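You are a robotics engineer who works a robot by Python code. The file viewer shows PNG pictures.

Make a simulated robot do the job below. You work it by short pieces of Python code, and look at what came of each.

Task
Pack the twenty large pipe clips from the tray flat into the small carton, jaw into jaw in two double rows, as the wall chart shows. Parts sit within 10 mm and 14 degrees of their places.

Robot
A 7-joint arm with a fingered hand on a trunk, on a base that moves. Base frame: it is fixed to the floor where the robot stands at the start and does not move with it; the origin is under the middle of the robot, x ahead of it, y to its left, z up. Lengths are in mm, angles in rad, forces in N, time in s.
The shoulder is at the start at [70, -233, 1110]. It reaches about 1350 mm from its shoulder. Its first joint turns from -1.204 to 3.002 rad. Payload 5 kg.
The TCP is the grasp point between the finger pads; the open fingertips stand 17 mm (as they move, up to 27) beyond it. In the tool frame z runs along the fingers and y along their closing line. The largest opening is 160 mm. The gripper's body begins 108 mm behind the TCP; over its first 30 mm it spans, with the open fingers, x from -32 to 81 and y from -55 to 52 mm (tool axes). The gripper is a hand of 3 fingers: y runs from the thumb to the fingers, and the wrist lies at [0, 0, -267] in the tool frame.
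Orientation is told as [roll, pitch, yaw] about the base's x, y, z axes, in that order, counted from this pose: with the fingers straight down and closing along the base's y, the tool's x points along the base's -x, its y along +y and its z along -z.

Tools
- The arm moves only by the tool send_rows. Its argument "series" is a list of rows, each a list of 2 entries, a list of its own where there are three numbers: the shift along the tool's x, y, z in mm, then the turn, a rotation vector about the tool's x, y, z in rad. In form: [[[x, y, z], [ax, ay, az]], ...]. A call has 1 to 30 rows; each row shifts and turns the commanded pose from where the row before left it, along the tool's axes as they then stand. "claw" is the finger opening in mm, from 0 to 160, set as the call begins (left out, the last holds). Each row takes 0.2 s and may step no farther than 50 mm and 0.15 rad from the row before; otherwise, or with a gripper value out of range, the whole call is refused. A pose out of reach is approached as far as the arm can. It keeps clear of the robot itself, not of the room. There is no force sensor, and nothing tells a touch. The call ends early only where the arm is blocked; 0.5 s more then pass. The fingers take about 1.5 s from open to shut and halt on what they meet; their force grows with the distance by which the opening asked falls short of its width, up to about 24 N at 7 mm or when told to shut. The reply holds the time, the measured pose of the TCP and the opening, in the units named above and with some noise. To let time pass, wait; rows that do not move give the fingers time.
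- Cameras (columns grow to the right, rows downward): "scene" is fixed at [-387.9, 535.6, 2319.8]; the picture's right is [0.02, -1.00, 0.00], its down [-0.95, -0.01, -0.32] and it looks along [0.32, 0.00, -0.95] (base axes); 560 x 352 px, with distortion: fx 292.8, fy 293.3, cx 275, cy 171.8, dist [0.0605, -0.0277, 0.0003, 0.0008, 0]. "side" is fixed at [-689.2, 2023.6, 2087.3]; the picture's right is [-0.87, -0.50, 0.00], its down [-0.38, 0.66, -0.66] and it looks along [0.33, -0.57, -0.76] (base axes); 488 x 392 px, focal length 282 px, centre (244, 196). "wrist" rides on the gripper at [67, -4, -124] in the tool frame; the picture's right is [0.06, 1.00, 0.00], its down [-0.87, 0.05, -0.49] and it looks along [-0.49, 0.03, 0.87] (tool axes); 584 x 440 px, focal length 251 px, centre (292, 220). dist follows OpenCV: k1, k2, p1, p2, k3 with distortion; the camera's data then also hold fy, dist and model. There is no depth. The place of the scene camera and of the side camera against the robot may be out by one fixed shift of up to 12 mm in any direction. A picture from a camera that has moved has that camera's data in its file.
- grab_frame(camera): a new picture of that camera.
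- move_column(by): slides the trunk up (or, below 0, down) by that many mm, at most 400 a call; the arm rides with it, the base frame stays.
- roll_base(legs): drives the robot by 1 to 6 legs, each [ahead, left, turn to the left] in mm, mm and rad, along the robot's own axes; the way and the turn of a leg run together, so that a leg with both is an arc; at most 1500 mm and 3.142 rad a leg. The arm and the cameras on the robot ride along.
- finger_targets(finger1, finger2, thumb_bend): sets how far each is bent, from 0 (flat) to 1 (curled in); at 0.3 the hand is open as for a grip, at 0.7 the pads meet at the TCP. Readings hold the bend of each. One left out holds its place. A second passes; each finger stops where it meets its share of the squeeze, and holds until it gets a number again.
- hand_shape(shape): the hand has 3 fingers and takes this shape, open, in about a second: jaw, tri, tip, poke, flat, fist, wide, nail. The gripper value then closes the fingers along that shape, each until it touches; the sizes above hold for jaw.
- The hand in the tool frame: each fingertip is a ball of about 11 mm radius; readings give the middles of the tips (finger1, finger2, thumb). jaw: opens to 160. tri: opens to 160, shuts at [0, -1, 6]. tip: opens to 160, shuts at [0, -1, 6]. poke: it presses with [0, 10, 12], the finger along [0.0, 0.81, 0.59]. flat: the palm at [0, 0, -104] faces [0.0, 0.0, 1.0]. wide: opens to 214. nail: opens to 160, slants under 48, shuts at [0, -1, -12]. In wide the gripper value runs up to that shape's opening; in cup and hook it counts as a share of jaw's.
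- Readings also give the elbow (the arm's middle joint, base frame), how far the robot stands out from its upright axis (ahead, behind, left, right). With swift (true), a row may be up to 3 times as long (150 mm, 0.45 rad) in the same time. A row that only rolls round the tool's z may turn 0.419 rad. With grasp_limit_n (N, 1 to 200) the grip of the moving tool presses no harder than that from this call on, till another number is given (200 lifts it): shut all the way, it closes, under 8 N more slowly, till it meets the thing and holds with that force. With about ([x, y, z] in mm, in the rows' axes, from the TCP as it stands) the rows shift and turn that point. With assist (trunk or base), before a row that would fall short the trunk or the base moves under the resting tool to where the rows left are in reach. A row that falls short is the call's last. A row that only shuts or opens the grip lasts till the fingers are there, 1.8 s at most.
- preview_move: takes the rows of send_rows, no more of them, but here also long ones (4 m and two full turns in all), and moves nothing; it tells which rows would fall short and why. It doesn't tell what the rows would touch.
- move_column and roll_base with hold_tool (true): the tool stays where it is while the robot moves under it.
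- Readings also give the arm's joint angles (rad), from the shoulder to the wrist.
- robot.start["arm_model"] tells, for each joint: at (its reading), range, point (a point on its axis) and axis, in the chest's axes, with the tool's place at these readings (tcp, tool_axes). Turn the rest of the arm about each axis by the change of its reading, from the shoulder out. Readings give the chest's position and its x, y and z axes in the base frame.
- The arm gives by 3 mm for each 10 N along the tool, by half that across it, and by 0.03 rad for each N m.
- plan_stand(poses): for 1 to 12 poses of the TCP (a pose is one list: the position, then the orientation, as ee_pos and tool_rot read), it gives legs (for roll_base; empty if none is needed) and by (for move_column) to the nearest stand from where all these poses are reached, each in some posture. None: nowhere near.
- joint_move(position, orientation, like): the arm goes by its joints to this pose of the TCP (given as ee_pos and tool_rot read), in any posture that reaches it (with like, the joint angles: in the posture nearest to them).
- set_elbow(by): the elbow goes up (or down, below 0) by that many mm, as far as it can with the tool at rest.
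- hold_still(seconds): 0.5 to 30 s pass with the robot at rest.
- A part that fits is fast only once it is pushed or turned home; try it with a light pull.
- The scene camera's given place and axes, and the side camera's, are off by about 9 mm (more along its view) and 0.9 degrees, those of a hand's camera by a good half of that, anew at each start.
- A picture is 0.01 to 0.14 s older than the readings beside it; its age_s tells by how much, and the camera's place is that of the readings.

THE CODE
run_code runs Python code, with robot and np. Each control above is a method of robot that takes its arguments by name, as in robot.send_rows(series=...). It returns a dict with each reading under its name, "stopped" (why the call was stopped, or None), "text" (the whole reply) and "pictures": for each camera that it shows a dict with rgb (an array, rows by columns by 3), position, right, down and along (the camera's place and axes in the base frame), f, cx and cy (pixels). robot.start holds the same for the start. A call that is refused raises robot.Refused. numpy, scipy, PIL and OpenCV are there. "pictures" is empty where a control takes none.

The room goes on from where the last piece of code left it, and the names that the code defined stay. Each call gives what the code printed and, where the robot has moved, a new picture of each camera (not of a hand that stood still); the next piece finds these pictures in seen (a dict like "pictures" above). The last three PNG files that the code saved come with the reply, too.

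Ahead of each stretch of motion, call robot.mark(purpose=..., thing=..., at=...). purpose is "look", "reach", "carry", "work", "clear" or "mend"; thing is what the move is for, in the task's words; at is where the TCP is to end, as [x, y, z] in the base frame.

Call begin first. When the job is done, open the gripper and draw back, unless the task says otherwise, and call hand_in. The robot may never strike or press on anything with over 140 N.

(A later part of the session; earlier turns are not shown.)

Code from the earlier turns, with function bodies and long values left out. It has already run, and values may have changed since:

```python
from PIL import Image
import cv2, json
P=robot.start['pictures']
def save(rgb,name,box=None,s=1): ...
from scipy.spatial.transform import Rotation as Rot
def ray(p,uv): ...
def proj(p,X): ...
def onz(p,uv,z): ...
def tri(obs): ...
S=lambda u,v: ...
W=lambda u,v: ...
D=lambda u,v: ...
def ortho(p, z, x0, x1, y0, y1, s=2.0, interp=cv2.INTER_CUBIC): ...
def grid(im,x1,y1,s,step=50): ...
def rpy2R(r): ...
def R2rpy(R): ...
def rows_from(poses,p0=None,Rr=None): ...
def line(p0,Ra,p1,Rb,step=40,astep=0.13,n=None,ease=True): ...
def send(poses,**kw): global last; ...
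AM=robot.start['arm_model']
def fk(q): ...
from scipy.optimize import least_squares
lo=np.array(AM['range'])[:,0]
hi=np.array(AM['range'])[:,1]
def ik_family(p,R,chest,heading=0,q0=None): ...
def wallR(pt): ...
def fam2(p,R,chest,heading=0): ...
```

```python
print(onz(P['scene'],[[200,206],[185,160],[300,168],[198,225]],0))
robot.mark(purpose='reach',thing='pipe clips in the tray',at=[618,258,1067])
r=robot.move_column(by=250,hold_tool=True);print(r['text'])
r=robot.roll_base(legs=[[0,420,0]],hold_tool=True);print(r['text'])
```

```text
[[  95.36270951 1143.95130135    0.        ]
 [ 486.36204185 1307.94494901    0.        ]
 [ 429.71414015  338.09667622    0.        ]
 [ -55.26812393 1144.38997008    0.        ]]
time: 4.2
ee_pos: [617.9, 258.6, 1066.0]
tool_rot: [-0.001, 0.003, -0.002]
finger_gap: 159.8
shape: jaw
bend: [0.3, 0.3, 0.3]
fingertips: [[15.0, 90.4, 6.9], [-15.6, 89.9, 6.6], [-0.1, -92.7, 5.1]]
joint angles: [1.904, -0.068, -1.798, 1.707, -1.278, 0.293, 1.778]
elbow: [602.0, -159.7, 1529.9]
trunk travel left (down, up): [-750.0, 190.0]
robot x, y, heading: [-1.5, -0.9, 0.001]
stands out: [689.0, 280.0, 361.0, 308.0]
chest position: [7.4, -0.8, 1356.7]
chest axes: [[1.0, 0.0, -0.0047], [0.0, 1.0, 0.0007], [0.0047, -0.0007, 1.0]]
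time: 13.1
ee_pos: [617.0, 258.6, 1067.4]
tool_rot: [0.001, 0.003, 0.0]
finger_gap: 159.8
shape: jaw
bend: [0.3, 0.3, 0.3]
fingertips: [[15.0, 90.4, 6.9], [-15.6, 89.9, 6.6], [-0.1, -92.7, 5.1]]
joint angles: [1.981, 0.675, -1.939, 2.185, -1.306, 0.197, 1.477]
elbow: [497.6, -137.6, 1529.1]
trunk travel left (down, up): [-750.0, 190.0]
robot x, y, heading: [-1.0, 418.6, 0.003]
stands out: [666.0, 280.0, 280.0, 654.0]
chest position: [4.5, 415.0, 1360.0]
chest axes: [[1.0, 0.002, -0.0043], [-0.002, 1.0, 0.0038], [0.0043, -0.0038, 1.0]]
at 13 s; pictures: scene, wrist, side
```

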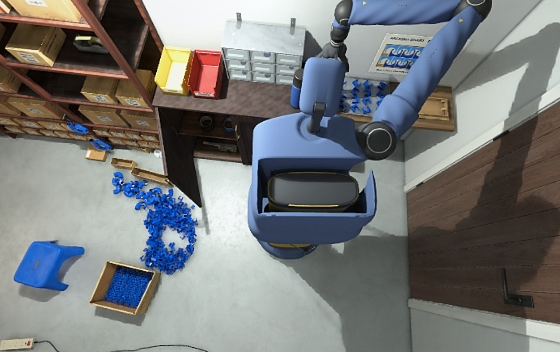

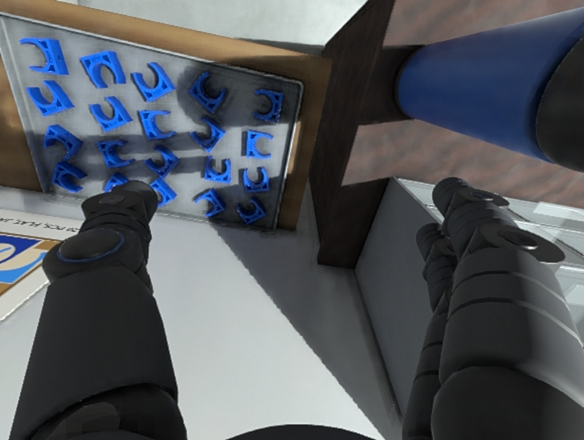

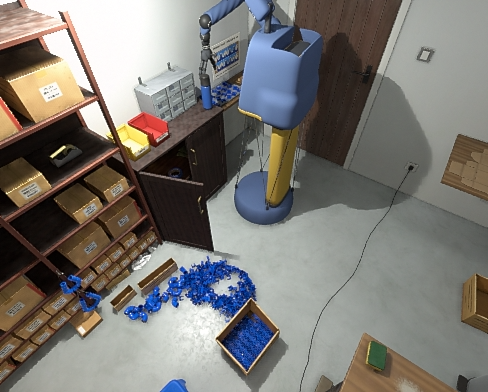

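```python
cmd={'p':np.array([617.5,258.6,1067.0]),'R':rpy2R([0.0,0.003,-0.001])}
views=[P['wrist'],seen['wrist']]
p1=np.array([625,50,925.]);R1=rpy2R([0,0,-0.1])
ps=line(cmd['p'],cmd['R'],p1,R1)
pl=np.array([560,-290,940.]);Rl=rpy2R([0,-0.42,-0.1])
ps2=line(p1,R1,pl,Rl)
print(robot.preview_move(series=rows_from(ps+ps2))['text'])
robot.mark(purpose='look',thing='pipe clips in the tray',at=p1.tolist())
r=send(ps);print(r['joint angles'],r['elbow'],r['pictures'].keys())
def snap(n=3):
    fr=[robot.grab_frame(camera='wrist')['pictures']['wrist'] for i in range(n)]
    p=dict(fr[-1]);p['rgb']=np.mean([f['rgb'] for f in fr],0)
    for k in('position','right','down','along'): p[k]=np.mean([f[k] for f in fr],0)
    p['poss']=np.array([f['position'] for f in fr])
    return p
v=snap(5);views.append(v);print(v['poss'])
save(v['rgb'],'a.png',None,2.3)
```

```text
every row is in reach
fingertips at the last pose, as now bent (base frame): [[559.0, -198.0, 929.0], [586.0, -201.0, 941.0], [555.0, -380.0, 936.0]]
t 15.7 pos [625.0, 51.2, 924.4] err [ 0.   1.2 -0.6] [ 0.004 -0.001  0.001] gap 159.9 stop None
[1.887, 1.0, -2.161, 2.094, -1.208, -0.014, 1.143] [390.5, -269.8, 1441.5] dict_keys([])
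[[ 560.5   50.9 1049.5]
 [ 560.5   50.9 1049.5]
 [ 560.5   50.9 1049.5]
 [ 560.5   50.9 1049.5]
 [ 560.5   50.9 1049.5]]
at 16 s; pictures: scene, wrist, side, a.png
```

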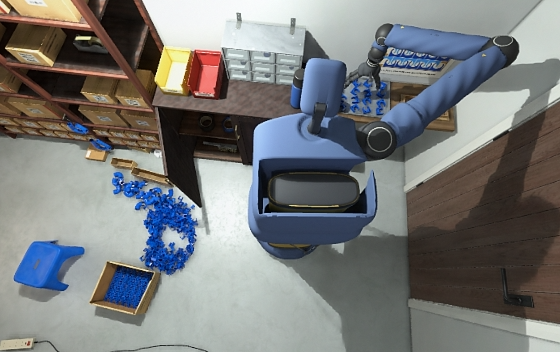

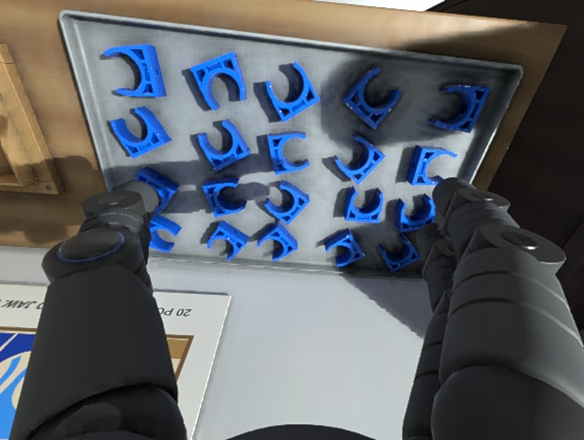

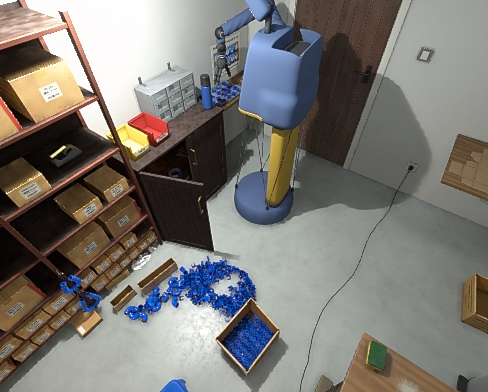

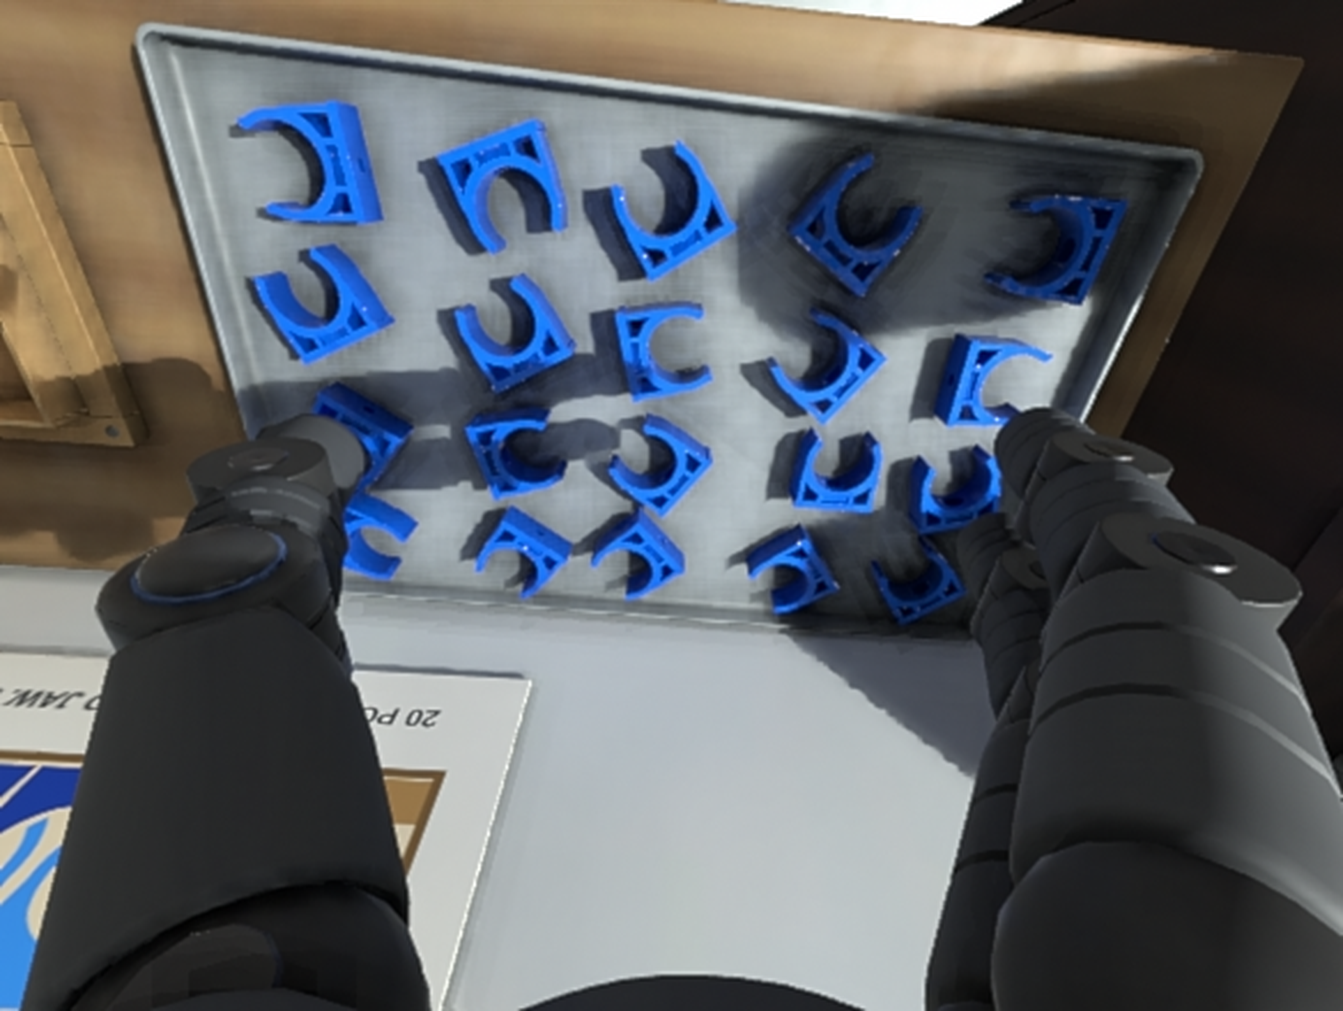

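```python
chest=np.array([4.5,415,1360.])
fm=fam2(pl,Rl,chest)
for q,pts in fm: print(np.round(q,2),np.round(pts[3]),round(wallR(pts[3])))
if min(wallR(pts[3]) for q,pts in fm)>85:
    robot.mark(purpose='look',thing='wall chart and small carton',at=pl.tolist())
    r=send(line(cmd['p'],cmd['R'],pl,Rl));print(r['joint angles'],r['elbow'],r['stands out'])
    v=snap(5);views.append(v)
    save(v['rgb'][::-1,::-1],'a.png',None,2.3)
```

```text
[ 2.65  1.97 -2.5   1.99 -1.39 -0.38  0.2 ] [   5. -345. 1175.] 145
[ 1.97  1.78 -2.1   2.01 -1.07 -0.26  0.27] [ 1.000e+00 -3.740e+02  1.312e+03] 116
[ 1.47  1.74 -1.7   2.02 -0.96 -0.22  0.31] [  11. -377. 1362.] 113
[ 0.98  1.75 -1.3   2.03 -0.86 -0.2   0.34] [  23. -377. 1405.] 115
[ 0.46  1.8  -0.9   2.04 -0.72 -0.16  0.38] [  46. -371. 1461.] 123
[-0.64  1.24  0.7   2.   -1.29 -0.34  0.22] [-1.000e+00 -3.570e+02  1.218e+03] 132
t 18.7 pos [560.6, -288.7, 938.8] err [ 0.6  1.3 -1.2] [ 0.     0.002 -0.   ] gap 159.9 stop None
[1.984, 1.78, -2.1, 2.026, -1.091, -0.272, 0.283] [0.2, -370.0, 1309.6] [600.0, 280.0, 280.0, 878.0]
at 19 s; pictures: scene, wrist, side, a.png
```

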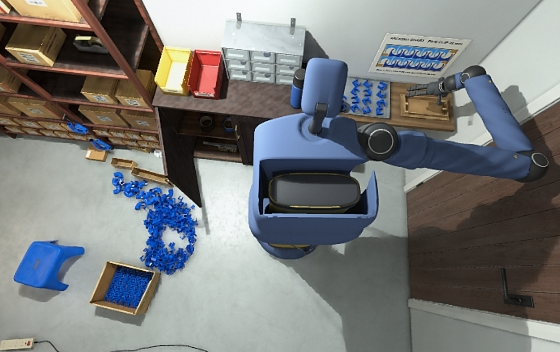

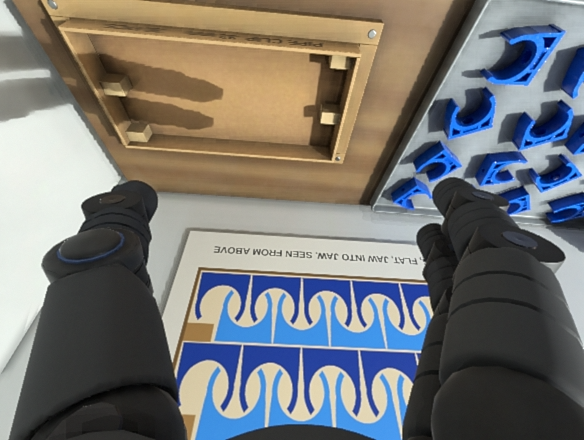

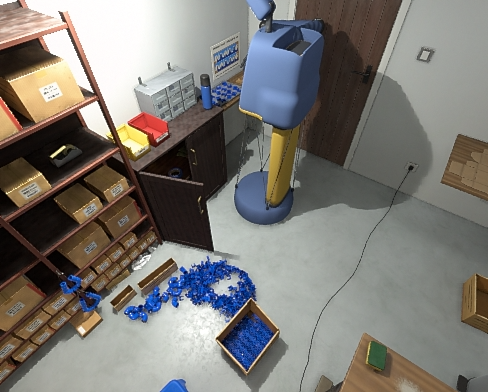

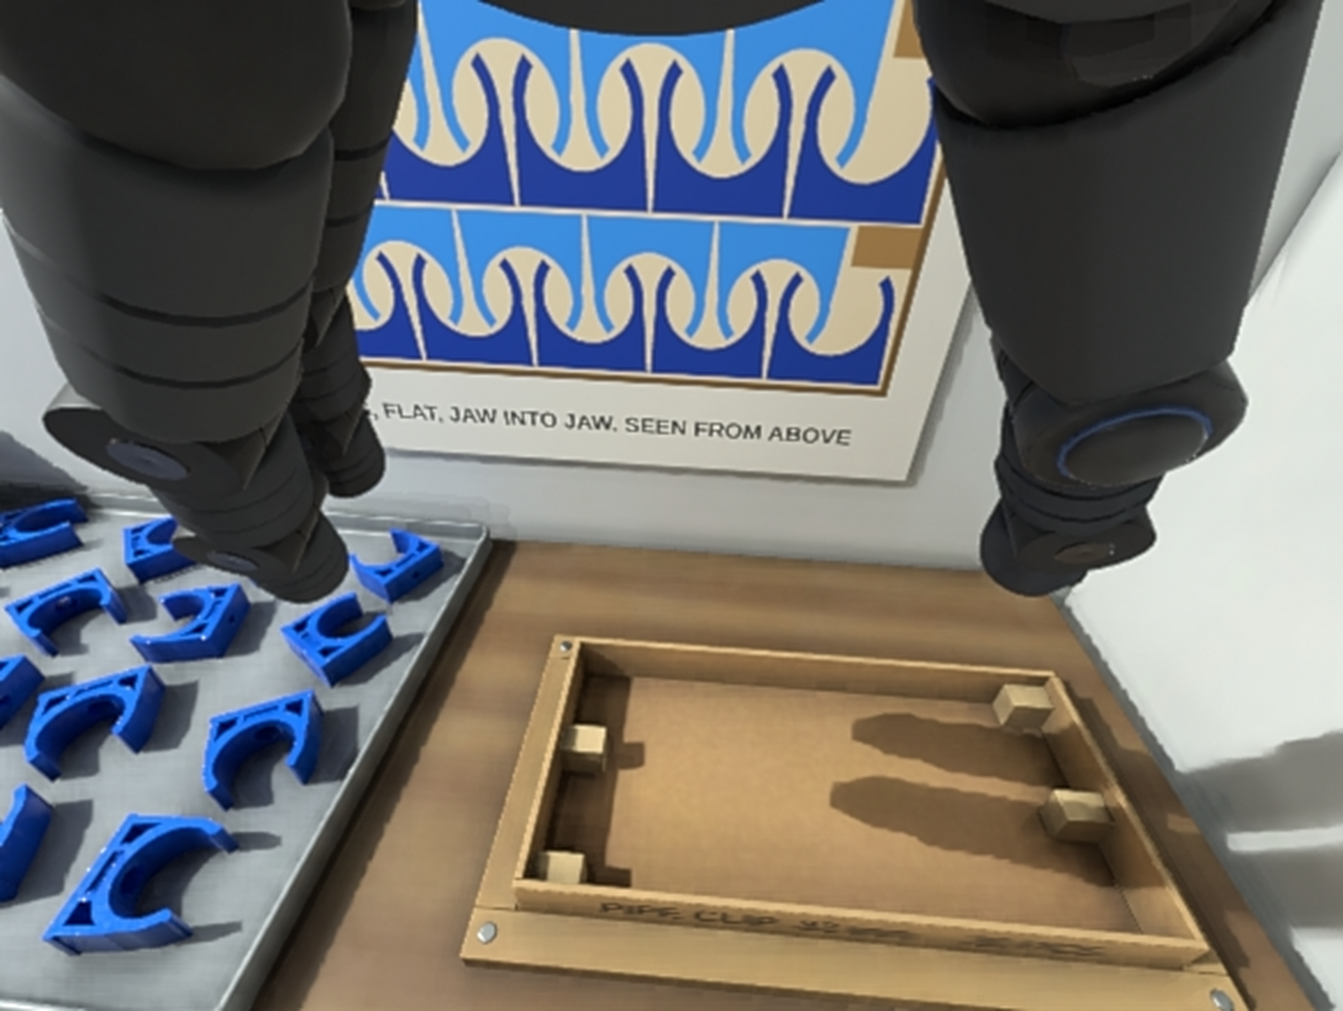

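```python
def planeview(p,o,ex,ey,w,h,s):
    a=np.arange(0,w,1/s);b=np.arange(0,h,1/s);A,B=np.meshgrid(a,b)
    pts=np.array(o)+A.reshape(-1,1)*np.array(ex)+B.reshape(-1,1)*np.array(ey)
    uv=proj(p,pts).astype(np.float32)
    return cv2.remap(np.clip(np.asarray(p['rgb']),0,255).astype(np.uint8),uv[:,0].reshape(A.shape),uv[:,1].reshape(A.shape),cv2.INTER_CUBIC)
ex=np.array([-np.sin(0.1),-np.cos(0.1),0])
o=np.array([778,0,1120.])
save(planeview(views[3],o,ex,[0,0,-1],480,350,2.8),'a.png')
fr=[robot.grab_frame(camera='scene')['pictures']['scene'] for i in range(8)]
sc=dict(fr[0]); sc['rgb']=np.mean([f['rgb'] for f in fr],0)
save(planeview(sc,np.array([765,40,1160.]),ex,[0,0,-1],520,400,2),'b.png')
save(grid(ortho(views[3],765,460,760,-560,-160,3.2),760,-160,3.2),'c.png')
```

```text
at 19 s; pictures: a.png, b.png, c.png
```

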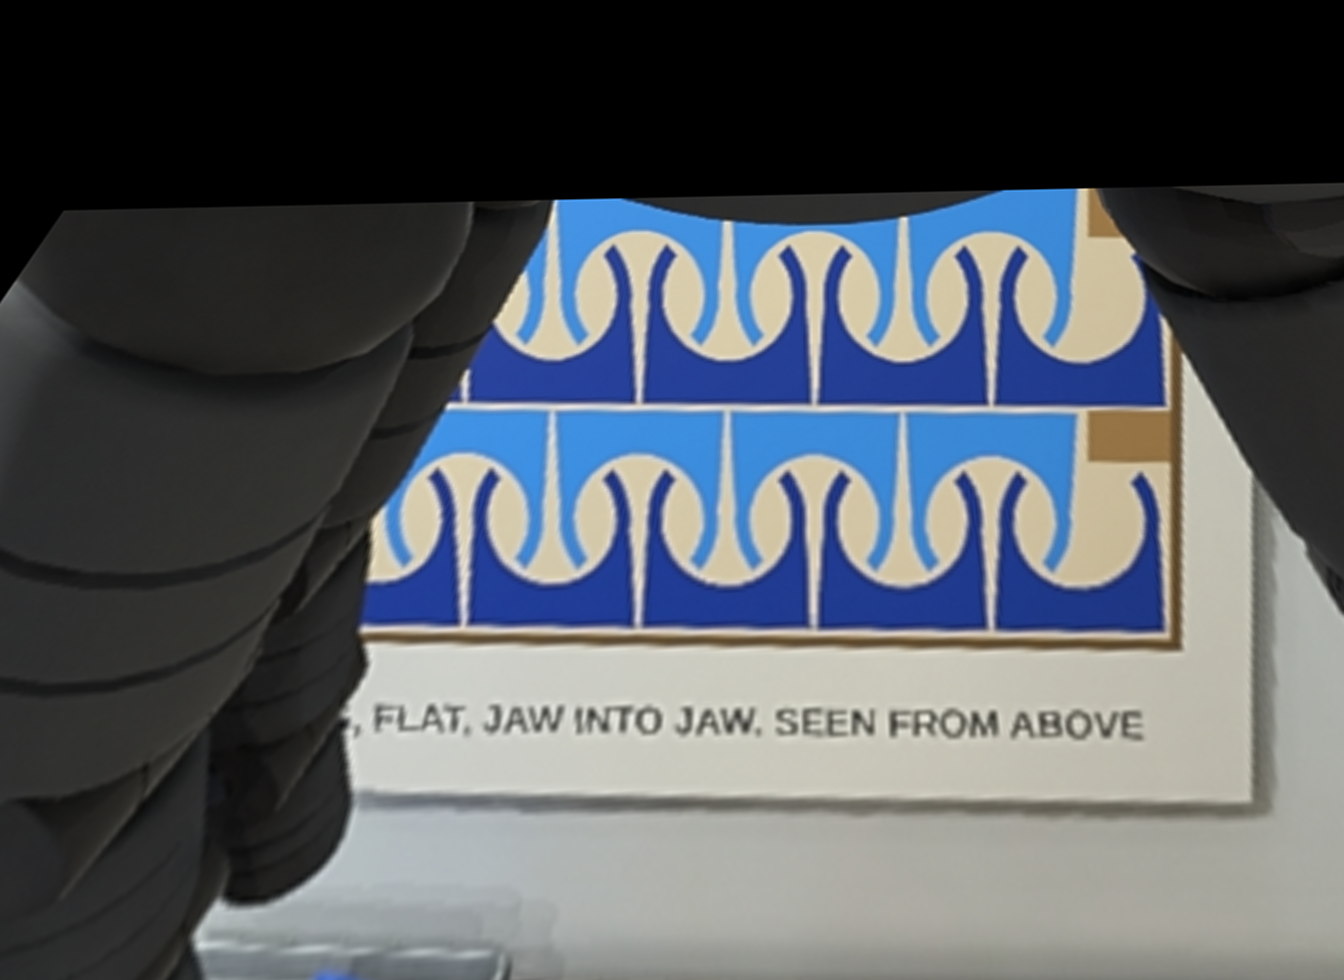

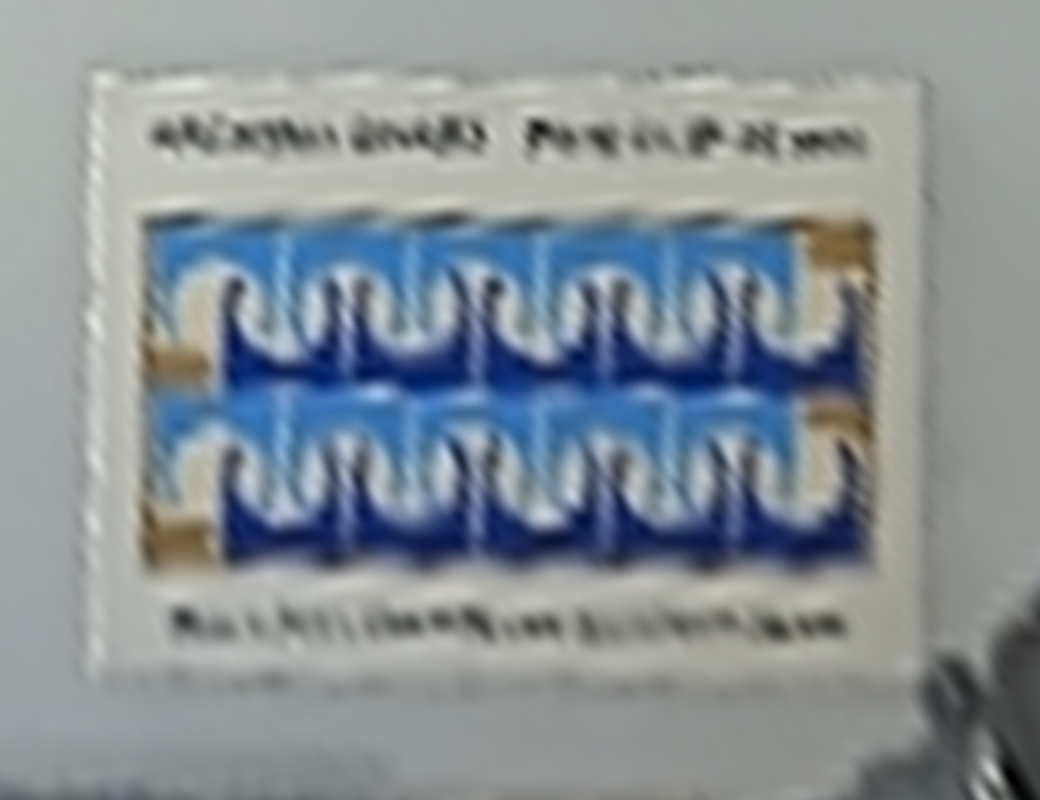

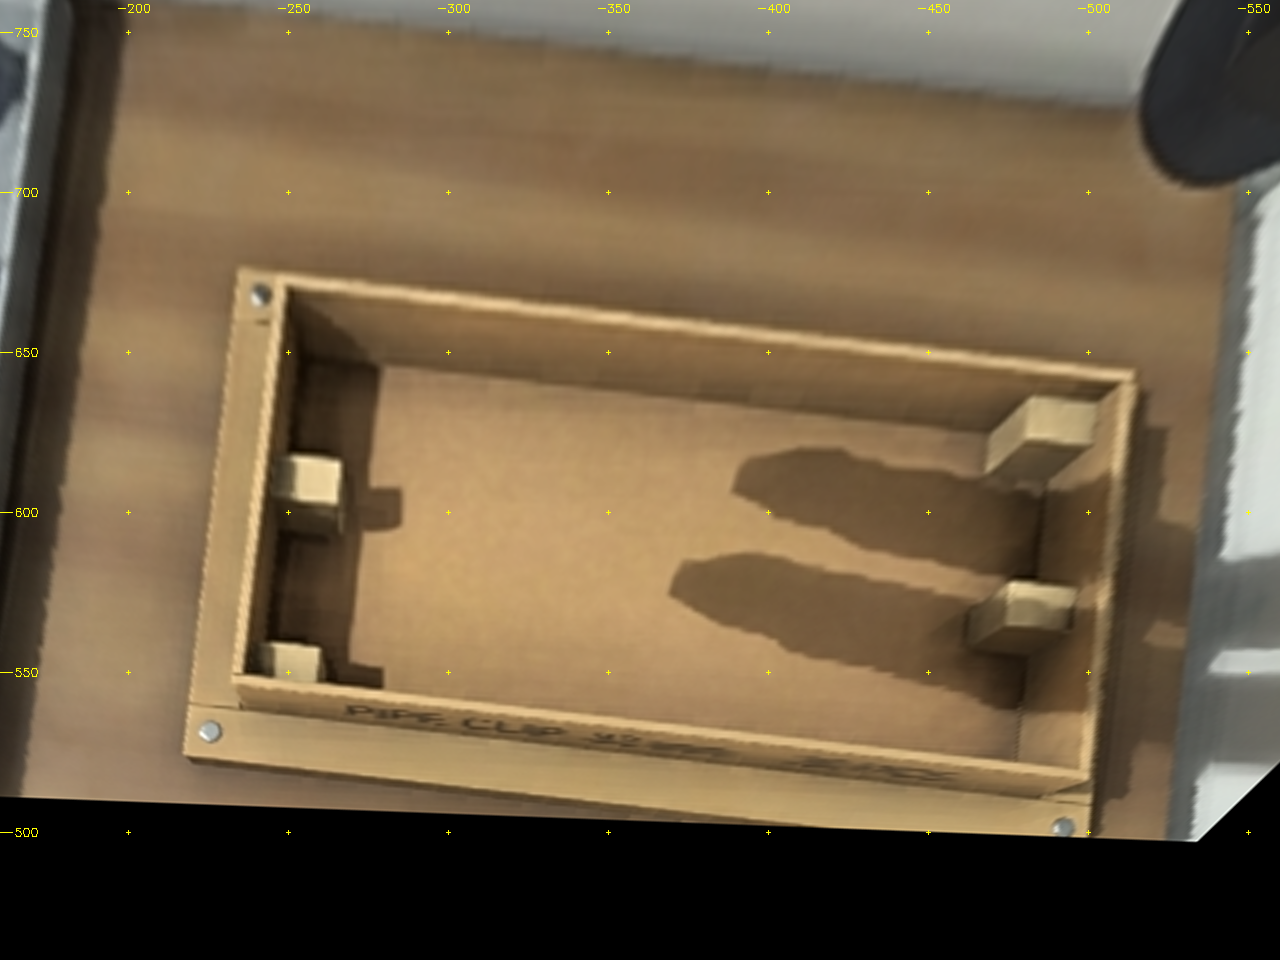

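```python
o2=o+ex*(620/2.8)+np.array([0,0,-380/2.8])
save(planeview(views[3],o2,ex,[0,0,-1],210,105,6.5),'a.png')
save(views[2]['rgb'],'b.png',(90,30,330,200),5.5)
save(views[3]['rgb'][::-1,::-1],'c.png',(0,260,160,440),6)
```

```text
at 19 s; pictures: a.png, b.png, c.png
```

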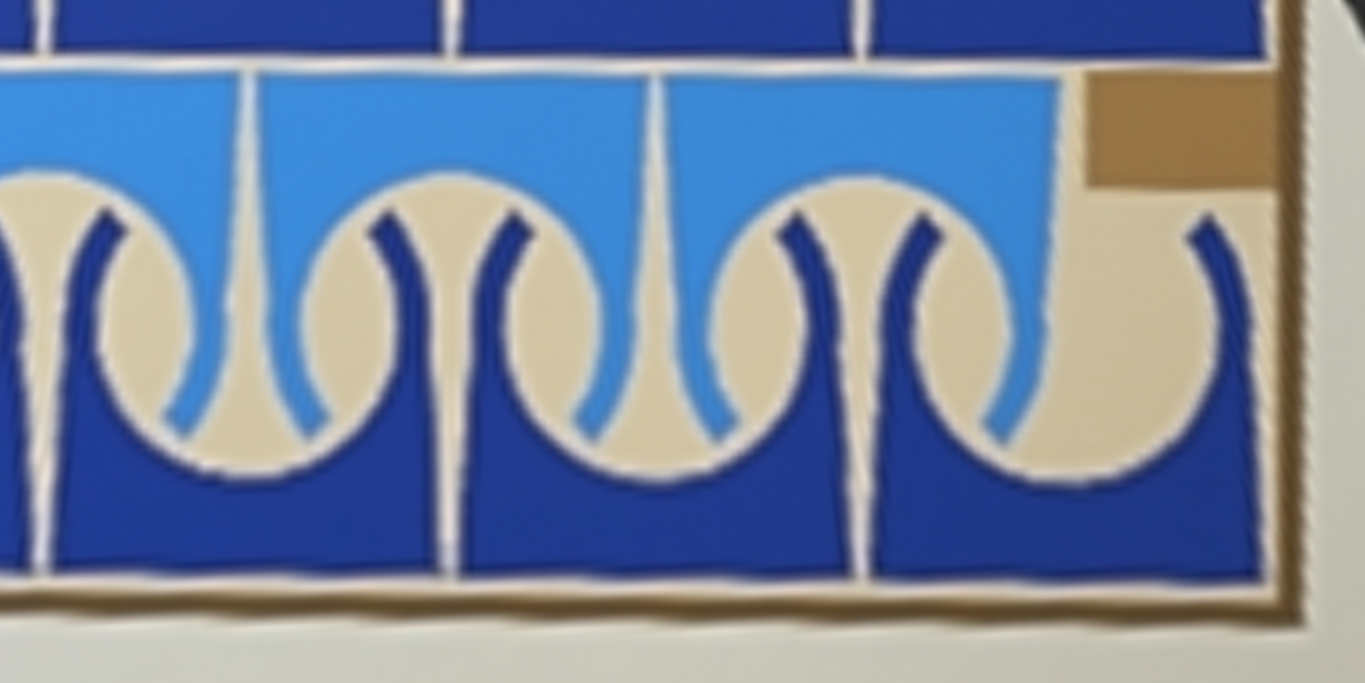

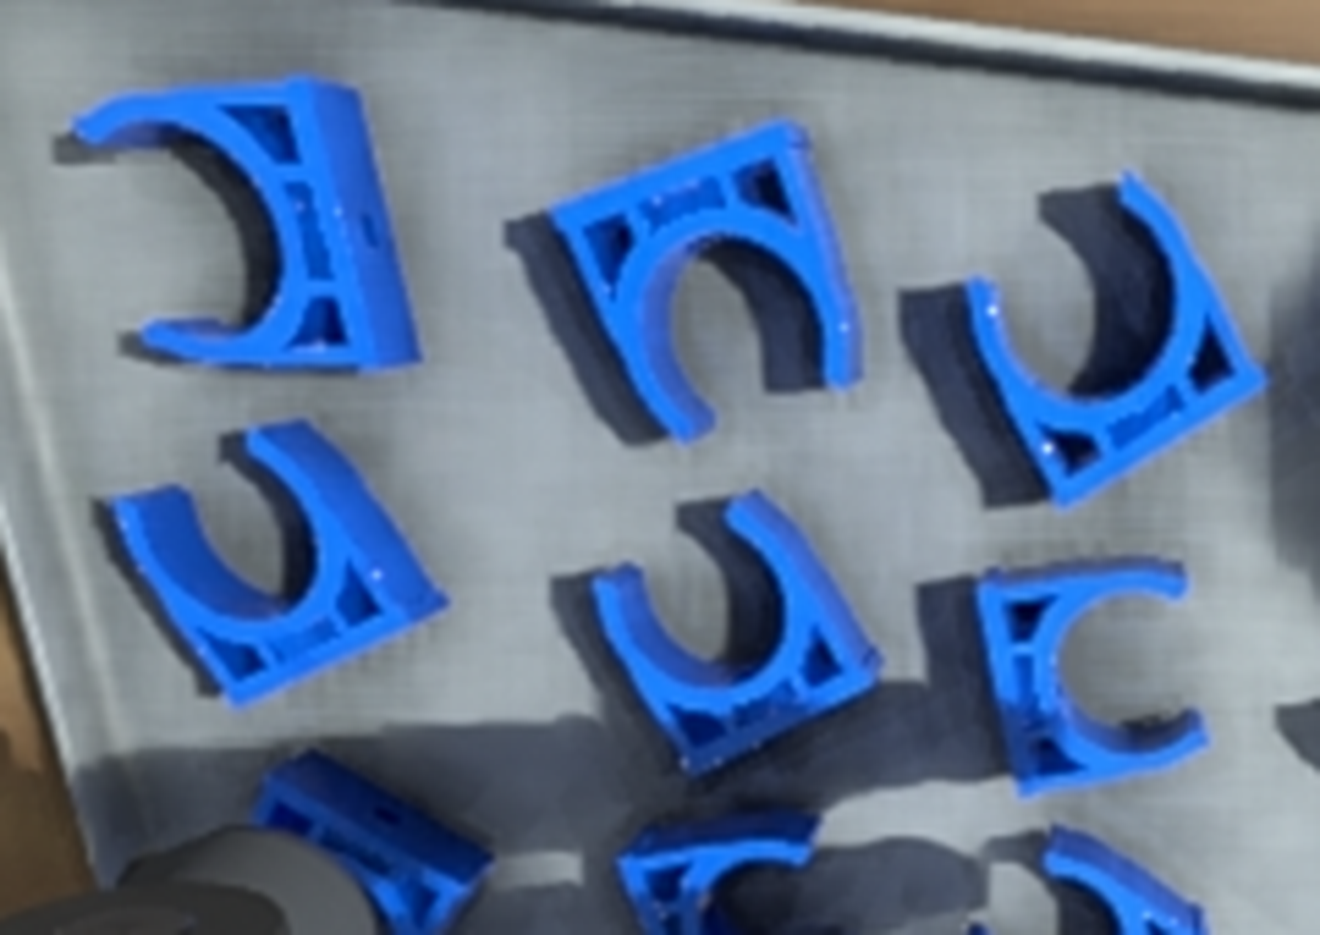

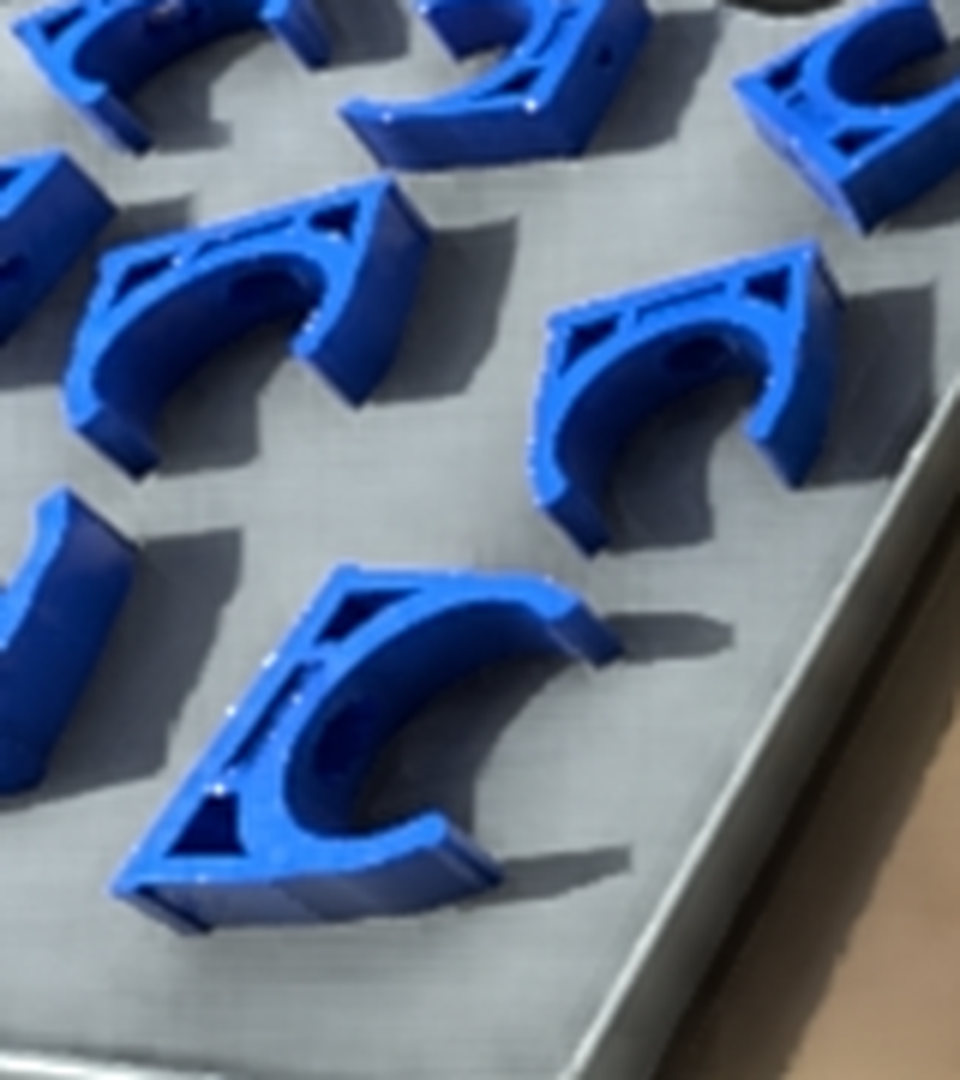

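```python
import time
from scipy import ndimage as ndi
def profile(Ri=16,Ro=19.2,Db=26,Wb=20.4,ta=np.radians(40),ds=2.0):
    pts=[]
    def seg(a,b):
        a=np.array(a);b=np.array(b);n=max(1,int(round(np.linalg.norm(b-a)/ds)))
        return a,b,n
    nb,ns,no,nt,ni=[max(1,int(round(x/ds))) for x in(41,26,13,3.2,72)]
    L=lambda a,b,n:[np.array(a)+(np.array(b)-np.array(a))*i/n for i in range(n)]
    A=lambda r,a0,a1,n:[r*np.array([np.cos(a0+(a1-a0)*i/n),np.sin(a0+(a1-a0)*i/n)]) for i in range(n)]
    c,s=np.cos(ta),np.sin(ta)
    pts+=L((-Wb,-Db),(Wb,-Db),nb)+L((Wb,-Db),(Ro,0),ns)+A(Ro,0,ta,no)+L((Ro*c,Ro*s),(Ri*c,Ri*s),nt)
    pts+=A(Ri,ta,-np.pi-ta,ni)+L((-Ri*c,Ri*s),(-Ro*c,Ro*s),nt)+A(Ro,np.pi-ta,np.pi,no)+L((-Ro,0),(-Wb,-Db),ns)
    return np.array(pts)
PR=profile()
def place2(pr,x,y,th):
    # th: heading of the jaw's opening direction
    v=np.array([np.cos(th),np.sin(th)]);u=np.array([v[1],-v[0]])
    return np.array([x,y])+pr[:,:1]*u+pr[:,1:]*v
def blue(rgb):
    r=np.asarray(rgb,float);return (r[...,2]-r[...,0])/(r[...,2]+r[...,0]+20)
for i in (0,2,3):
    b=blue(views[i]['rgb']);print(np.histogram(b,bins=10,range=(-0.1,0.9))[0])
# first triangulation of tray corners + a clip corner
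print(tri([(views[0],np.array([1215/4-.5,325/4-.5])),(views[2],np.array([1200/2.3-.5,152/2.3-.5]))]))
print(tri([(views[0],np.array([82/4-.5,168/4-.5])),(views[2],np.array([90+75/5.5-.5,30+128/5.5-.5])),(views[3],np.array([583.5-575/6,439.5-260-592/6]))]))
print(tri([(views[0],np.array([192/4-.5,150/4-.5])),(views[2],np.array([90+305/5.5-.5,30+75/5.5-.5])),(views[3],np.array([583.5-340/6,439.5-260-568/6]))]))
save(np.clip(blue(views[2]['rgb'])*300,0,255),'a.png',None,2)
```

```text
[ 34737 167106   8628   4110  10985   5013   2752   3241   2438    952]
[ 25367 146943  12182   3928   2372   2860   5303   6515   4657   1613]
[85382 55585  5893  2873  2420  4486 16237  3806  2448   937]
(array([556.67170084, 269.29055114, 770.75888939]), [array([-0. ,  1.1]), array([ 0.6, -1.7])])
(array([ 543.37426364, -115.00618049,  786.87543369]), [array([-2.1,  9. ]), array([ 0.3, 11.6]), array([ 19.9, -26.4])])
(array([540.49178942, -77.08318358, 788.27674073]), [array([-2.3, 12.9]), array([-1. , 15.4]), array([ 32.4, -35.4])])
at 19 s; pictures: a.png
```

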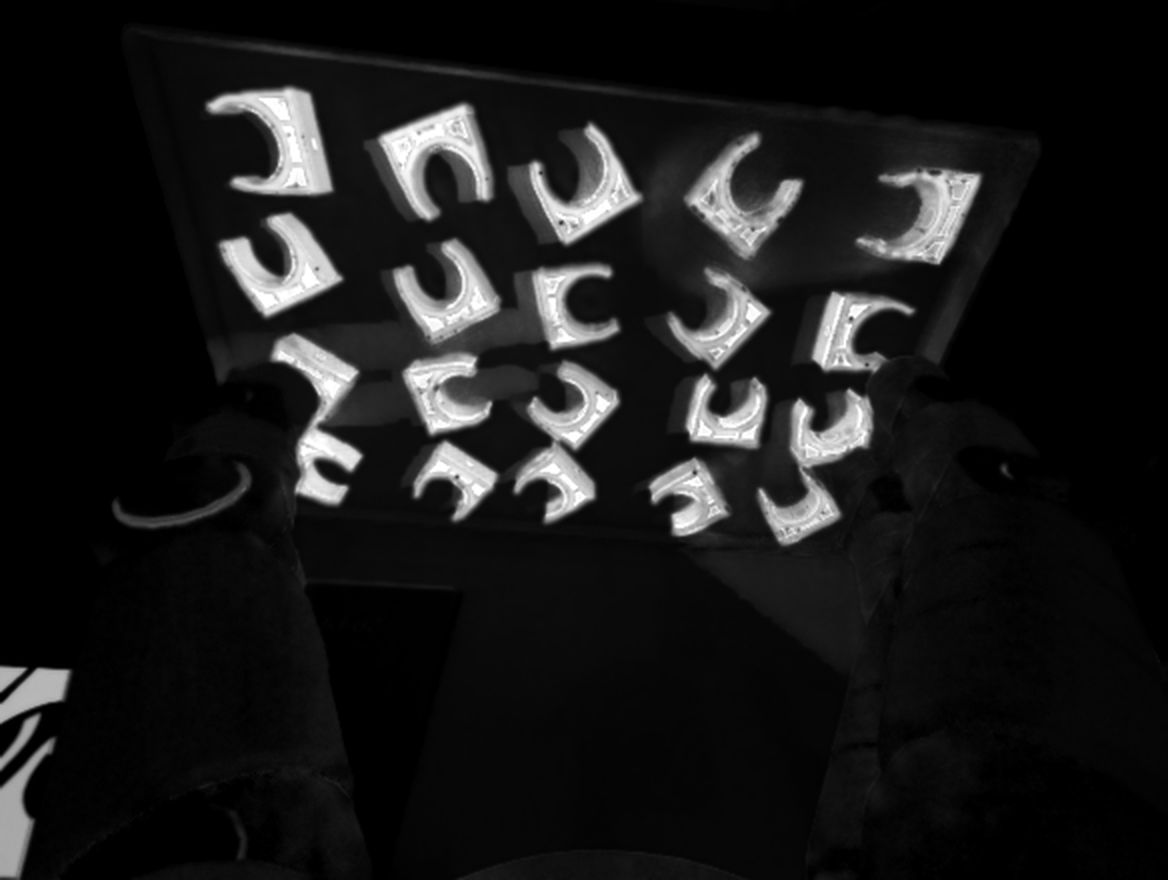

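```python
UP=3
def sdf_of(p,thr=0.45):
    b=blue(p['rgb']).astype(np.float32)
    B=cv2.resize(b,None,fx=UP,fy=UP,interpolation=cv2.INTER_CUBIC)
    m=B>thr
    d=(ndi.distance_transform_edt(~m)-ndi.distance_transform_edt(m));d=np.where(d>0,d-.5,d+.5)/UP
    return ndi.gaussian_filter(d,1.0).astype(np.float32)
def samp(img,uv,up=UP):
    return ndi.map_coordinates(img,[(uv[:,1]+.5)*up-.5,(uv[:,0]+.5)*up-.5],order=1,mode='nearest')
def camR(p): return np.c_[p['right'],p['down'],p['along']]
def orthon(M):
    U,_,Vt=np.linalg.svd(M);return U@Vt
def adj(p,d,e=None):
    # d: mount correction in camera axes (3 mm, 3 rad); e: per-view pose noise in base axes
    R=orthon(camR(p));q={k:p[k] for k in('f','cx','cy','rgb')}
    pos=p['position']+R@d[:3];R=R@Rot.from_rotvec(d[3:]).as_matrix()
    if e is not None: pos=pos+e[:3];R=Rot.from_rotvec(e[3:]).as_matrix()@R
    q.update(position=pos,right=R[:,0],down=R[:,1],along=R[:,2]);return q
def solid_pts(pr,pose,z0,H):
    xy=place2(pr,*pose);n=len(xy)
    return np.r_[np.c_[xy,np.full(n,z0+H)],np.c_[xy,np.full(n,z0)],np.c_[xy,np.full(n,z0+H*.33)],np.c_[xy,np.full(n,z0+H*.66)]]
def render(p,X,img,up,off=(0,0),val=1):
    n=len(X)//4;uv=(proj(p,X[:2*n])-off+.5)*up-.5;t=np.round(uv[:n]*16).astype(np.int32);b=np.round(uv[n:]*16).astype(np.int32)
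    cv2.fillPoly(img,[t],val,8,4);cv2.fillPoly(img,[b],val,8,4)
    for i in range(n):
        j=(i+1)%n;cv2.fillConvexPoly(img,np.array([t[i],t[j],b[j],b[i]]),val,8,4)
def sil_idx(p,X,others=(),occ=None,up=8):
    uv=proj(p,X);o=np.floor(uv.min(0))-4;sz=np.ceil(uv.max(0)-o+4).astype(int)
    if (uv.max(0)<0).any() or uv[:,0].min()>584 or uv[:,1].min()>440 or sz.max()>500 or ((X-p['position'])@p['along']).min()<20: return np.array([],int)
    img=np.zeros((sz[1]*up,sz[0]*up),np.uint8);render(p,X,img,up,o)
    d=cv2.distanceTransform(img,cv2.DIST_L2,3)
    ok=samp(d,uv-o,up)<2.0
    if len(others):
        im2=np.zeros_like(img)
        for Y in others: render(p,Y,im2,up,o)
        d2=cv2.distanceTransform(1-im2,cv2.DIST_L2,3);ok&=samp(d2,uv-o,up)>2*up
    ok&=(uv[:,0]>2)&(uv[:,0]<581)&(uv[:,1]>2)&(uv[:,1]<437)
    if occ is not None: ok&=samp(occ,uv,1)<0.01
    return np.nonzero(ok)[0]
occ_open=np.zeros((440,584),np.uint8)
cv2.fillPoly(occ_open,[np.array([(78,195),(120,177),(150,180),(163,200),(155,290),(182,340),(195,440),(0,440),(35,255)]),np.array([(430,185),(455,173),(515,195),(584,245),(584,440),(395,440),(412,225),(432,215)])],1)
occ_open=occ_open.astype(np.float32)
ini=[(358,190,-143),(532,190,-60),(730,215,-55),(880,240,-60),(1035,255,50),(333,325,-172),(468,355,175),(695,372,-135),(815,375,97),(1040,385,-55),(298,440,88),(518,480,-128),(645,492,95),(830,530,-155),(1015,565,-158),(310,575,-95),(468,612,138),(668,628,-155),(795,625,15),(1003,668,-90)]
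C=np.array([[850-r/2.2,350-c/2.2,np.radians(a)] for c,r,a in ini])
VS=[views[0],views[2],views[3]]
for v in VS: v['sdf']=sdf_of(v);v['occ']=occ_open
def overlay(p,Xs,name,box=None,s=2.3,col=(255,255,0)):
    im=Image.fromarray(np.clip(p['rgb'],0,255).astype(np.uint8));o=np.zeros(2)
    if box: im=im.crop(box);o=np.array(box[:2])
    im=np.array(im.resize((int(im.width*s),int(im.height*s)),Image.BICUBIC))
    for X in Xs:
        n=len(X)//4
        if ((X-p['position'])@p['along']).min()<20: continue
        uv=(proj(p,X[:n])-o+.5)*s-.5;cv2.polylines(im,[np.round(uv*16).astype(np.int32)],True,col,1,cv2.LINE_AA,4)
    Image.fromarray(im).save(name)
G=dict(d=np.zeros(6),z0=758.,H=18.,dim=np.array([16,19.2,26,20.4,0.70]),bias=0.,e=np.zeros((3,6)))
from scipy.sparse import lil_matrix
def joint_fit(VS,C,G,iters=4,fs=1.0,free_dim=True):
    nv=len(VS);nc=len(C)
    for it in range(iters):
        pr=profile(*G['dim']);Xs=[solid_pts(pr,c,G['z0'],G['H']) for c in C];sel=[]
        for k,v in enumerate(VS):
            q=adj(v,G['d'],G['e'][k])
            for i in range(nc):
                if i in v.get('gone',()): continue
                oth=[Xs[j] for j in range(nc) if j!=i and np.linalg.norm(C[j,:2]-C[i,:2])<95 and j not in v.get('gone',())]
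                ix=sil_idx(q,Xs[i],oth,v['occ'])
                if len(ix)>5: sel.append((k,i,ix))
        x0=np.r_[G['d'],G['z0'],G['H'],G['dim'],G['bias'],G['e'].ravel(),C.ravel()]
        sg=np.r_[[3]*3,[.006]*3,100,20,np.array([1,1,1,1,.05])*(1 if free_dim else .01),.5,np.tile([.5]*3+[.002]*3,nv)]
        pm=np.r_[np.zeros(6),758,18,16,19.2,26,20.4,.7,0,np.zeros(6*nv)]
        def f(x):
            pr=profile(*x[8:13]);e=x[14:14+6*nv].reshape(nv,6);cc=x[14+6*nv:].reshape(-1,3)
            qs=[adj(v,x[:6],e[k]) for k,v in enumerate(VS)];Xs=[solid_pts(pr,c,x[6],x[7]) for c in cc]
            r=np.concatenate([samp(VS[k]['sdf'],proj(qs[k],Xs[i][ix]))-x[13] for k,i,ix in sel])
            r=np.sign(r)*np.sqrt(2*fs*fs*(np.sqrt(1+(r/fs)**2)-1))
            return np.r_[r/1.0,(x[:len(pm)]-pm)/sg]
        N=sum(len(s[2]) for s in sel);J=lil_matrix((N+len(pm),len(x0)));a=0
        for k,i,ix in sel:
            J[a:a+len(ix),:14]=1;J[a:a+len(ix),14+6*k:20+6*k]=1;J[a:a+len(ix),14+6*nv+3*i:17+6*nv+3*i]=1;a+=len(ix)
        for j in range(len(pm)): J[N+j,j]=1
        scl=np.r_[[1]*3,[.003]*3,1,1,1,1,1,1,.03,1,np.tile([1]*3+[.003]*3,nv),np.tile([1,1,.03],nc)]
        from scipy.optimize._numdiff import approx_derivative,group_columns
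        gr=group_columns(J.tocsr());Js=J.tocsr();x=x0.copy()
        for g in range(5):
            r=f(x);Jm=approx_derivative(f,x,method='2-point',abs_step=scl*0.02,f0=r,sparsity=(Js,gr)).toarray()*scl
            x=x-scl*np.linalg.solve(Jm.T@Jm+1e-2*np.eye(len(x)),Jm.T@r)
        G.update(d=x[:6],z0=x[6],H=x[7],dim=x[8:13],bias=x[13],e=x[14:14+6*nv].reshape(nv,6));C=x[14+6*nv:].reshape(-1,3)
        print(it,N,'rms',np.sqrt(np.mean(f(x)[:N]**2)).round(3),np.round(x[:14],3))
    return C
t=time.time()
C=joint_fit(VS,C,G,3,1.0,False);C=joint_fit(VS,C,G,3,0.3,True);print(time.time()-t)
print(np.round(G['e'],4));print(np.round(np.c_[C[:,:2],np.degrees(C[:,2])],1))
pr=profile(*G['dim']);Xs=[solid_pts(pr,c,G['z0'],G['H']) for c in C]
overlay(adj(VS[1],G['d'],G['e'][1]),Xs,'a.png',(80,20,500,290),3.2)
overlay(adj(VS[2],G['d'],G['e'][2]),Xs,'b.png',(370,0,584,240),4)
```

```text
0 4792 rms 0.727 [ 1.65000e+01  9.57300e+00  6.08500e+00 -1.10000e-02 -5.00000e-03
 -9.00000e-03  7.63146e+02  1.73850e+01  1.59870e+01  1.91970e+01
  2.60070e+01  2.03970e+01  6.99000e-01  8.50000e-02]
1 4726 rms 0.717 [ 2.22940e+01  1.22950e+01  6.56800e+00 -1.20000e-02 -6.00000e-03
 -9.00000e-03  7.64325e+02  1.77260e+01  1.59880e+01  1.91970e+01
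  2.60070e+01  2.03970e+01  6.99000e-01  1.48000e-01]
2 4713 rms 0.716 [ 2.63140e+01  1.14580e+01  8.00900e+00 -1.30000e-02 -5.00000e-03
 -1.10000e-02  7.62727e+02  1.77730e+01  1.59880e+01  1.91970e+01
  2.60070e+01  2.03970e+01  6.99000e-01  1.60000e-01]
0 4717 rms 0.475 [ 3.26810e+01  1.73310e+01  9.14200e+00 -1.00000e-02 -5.00000e-03
 -1.20000e-02  7.66394e+02  1.70190e+01  1.54890e+01  1.91360e+01
  2.73420e+01  2.04380e+01  6.00000e-01  2.67000e-01]
1 4714 rms 0.474 [ 3.54210e+01  1.83000e+01  1.01210e+01 -1.00000e-02 -5.00000e-03
 -1.20000e-02  7.66027e+02  1.70650e+01  1.55370e+01  1.90940e+01
  2.74120e+01  2.04500e+01  5.95000e-01  2.67000e-01]
2 4718 rms 0.475 [ 3.63860e+01  1.89930e+01  1.06010e+01 -1.00000e-02 -4.00000e-03
 -1.30000e-02  7.66029e+02  1.70590e+01  1.55310e+01  1.90900e+01
  2.73990e+01  2.04520e+01  5.95000e-01  2.64000e-01]
12.742754936218262
[[ 8.3350e-01 -4.3500e-02  6.7690e-01 -1.1000e-03 -2.4000e-03  1.6000e-03]
 [-6.8230e-01  1.0055e+00  7.0240e-01  2.9000e-03 -1.5000e-03 -4.0000e-04]
 [ 1.0101e+00  7.0700e-02 -1.0174e+00 -2.6000e-03  2.7000e-03 -1.3000e-03]]
[[ 790.9  219.9 -146.6]
 [ 793.4  142.3  -59.6]
 [ 780.8   52.2  -52.7]
 [ 777.9  -13.   -41.2]
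 [ 762.8  -85.7   57.4]
 [ 728.3  231.8 -167.2]
 [ 714.5  169.8  173.5]
 [ 710.9   67.5 -129.2]
 [ 706.6   10.3   99.1]
 [ 705.   -88.5  -38.7]
 [ 677.1  246.4   84.7]
 [ 660.1  149.2 -127.7]
 [ 655.4   87.5   98.7]
 [ 638.3    5.8 -155.2]
 [ 622.8  -78.8 -159.2]
 [ 615.   242.8  -97.2]
 [ 597.8  169.6  141. ]
 [ 590.1   79.3 -151.9]
 [ 595.7   19.4   15.3]
 [ 576.4  -69.9  -90.4]]
at 19 s; pictures: a.png, b.png
```

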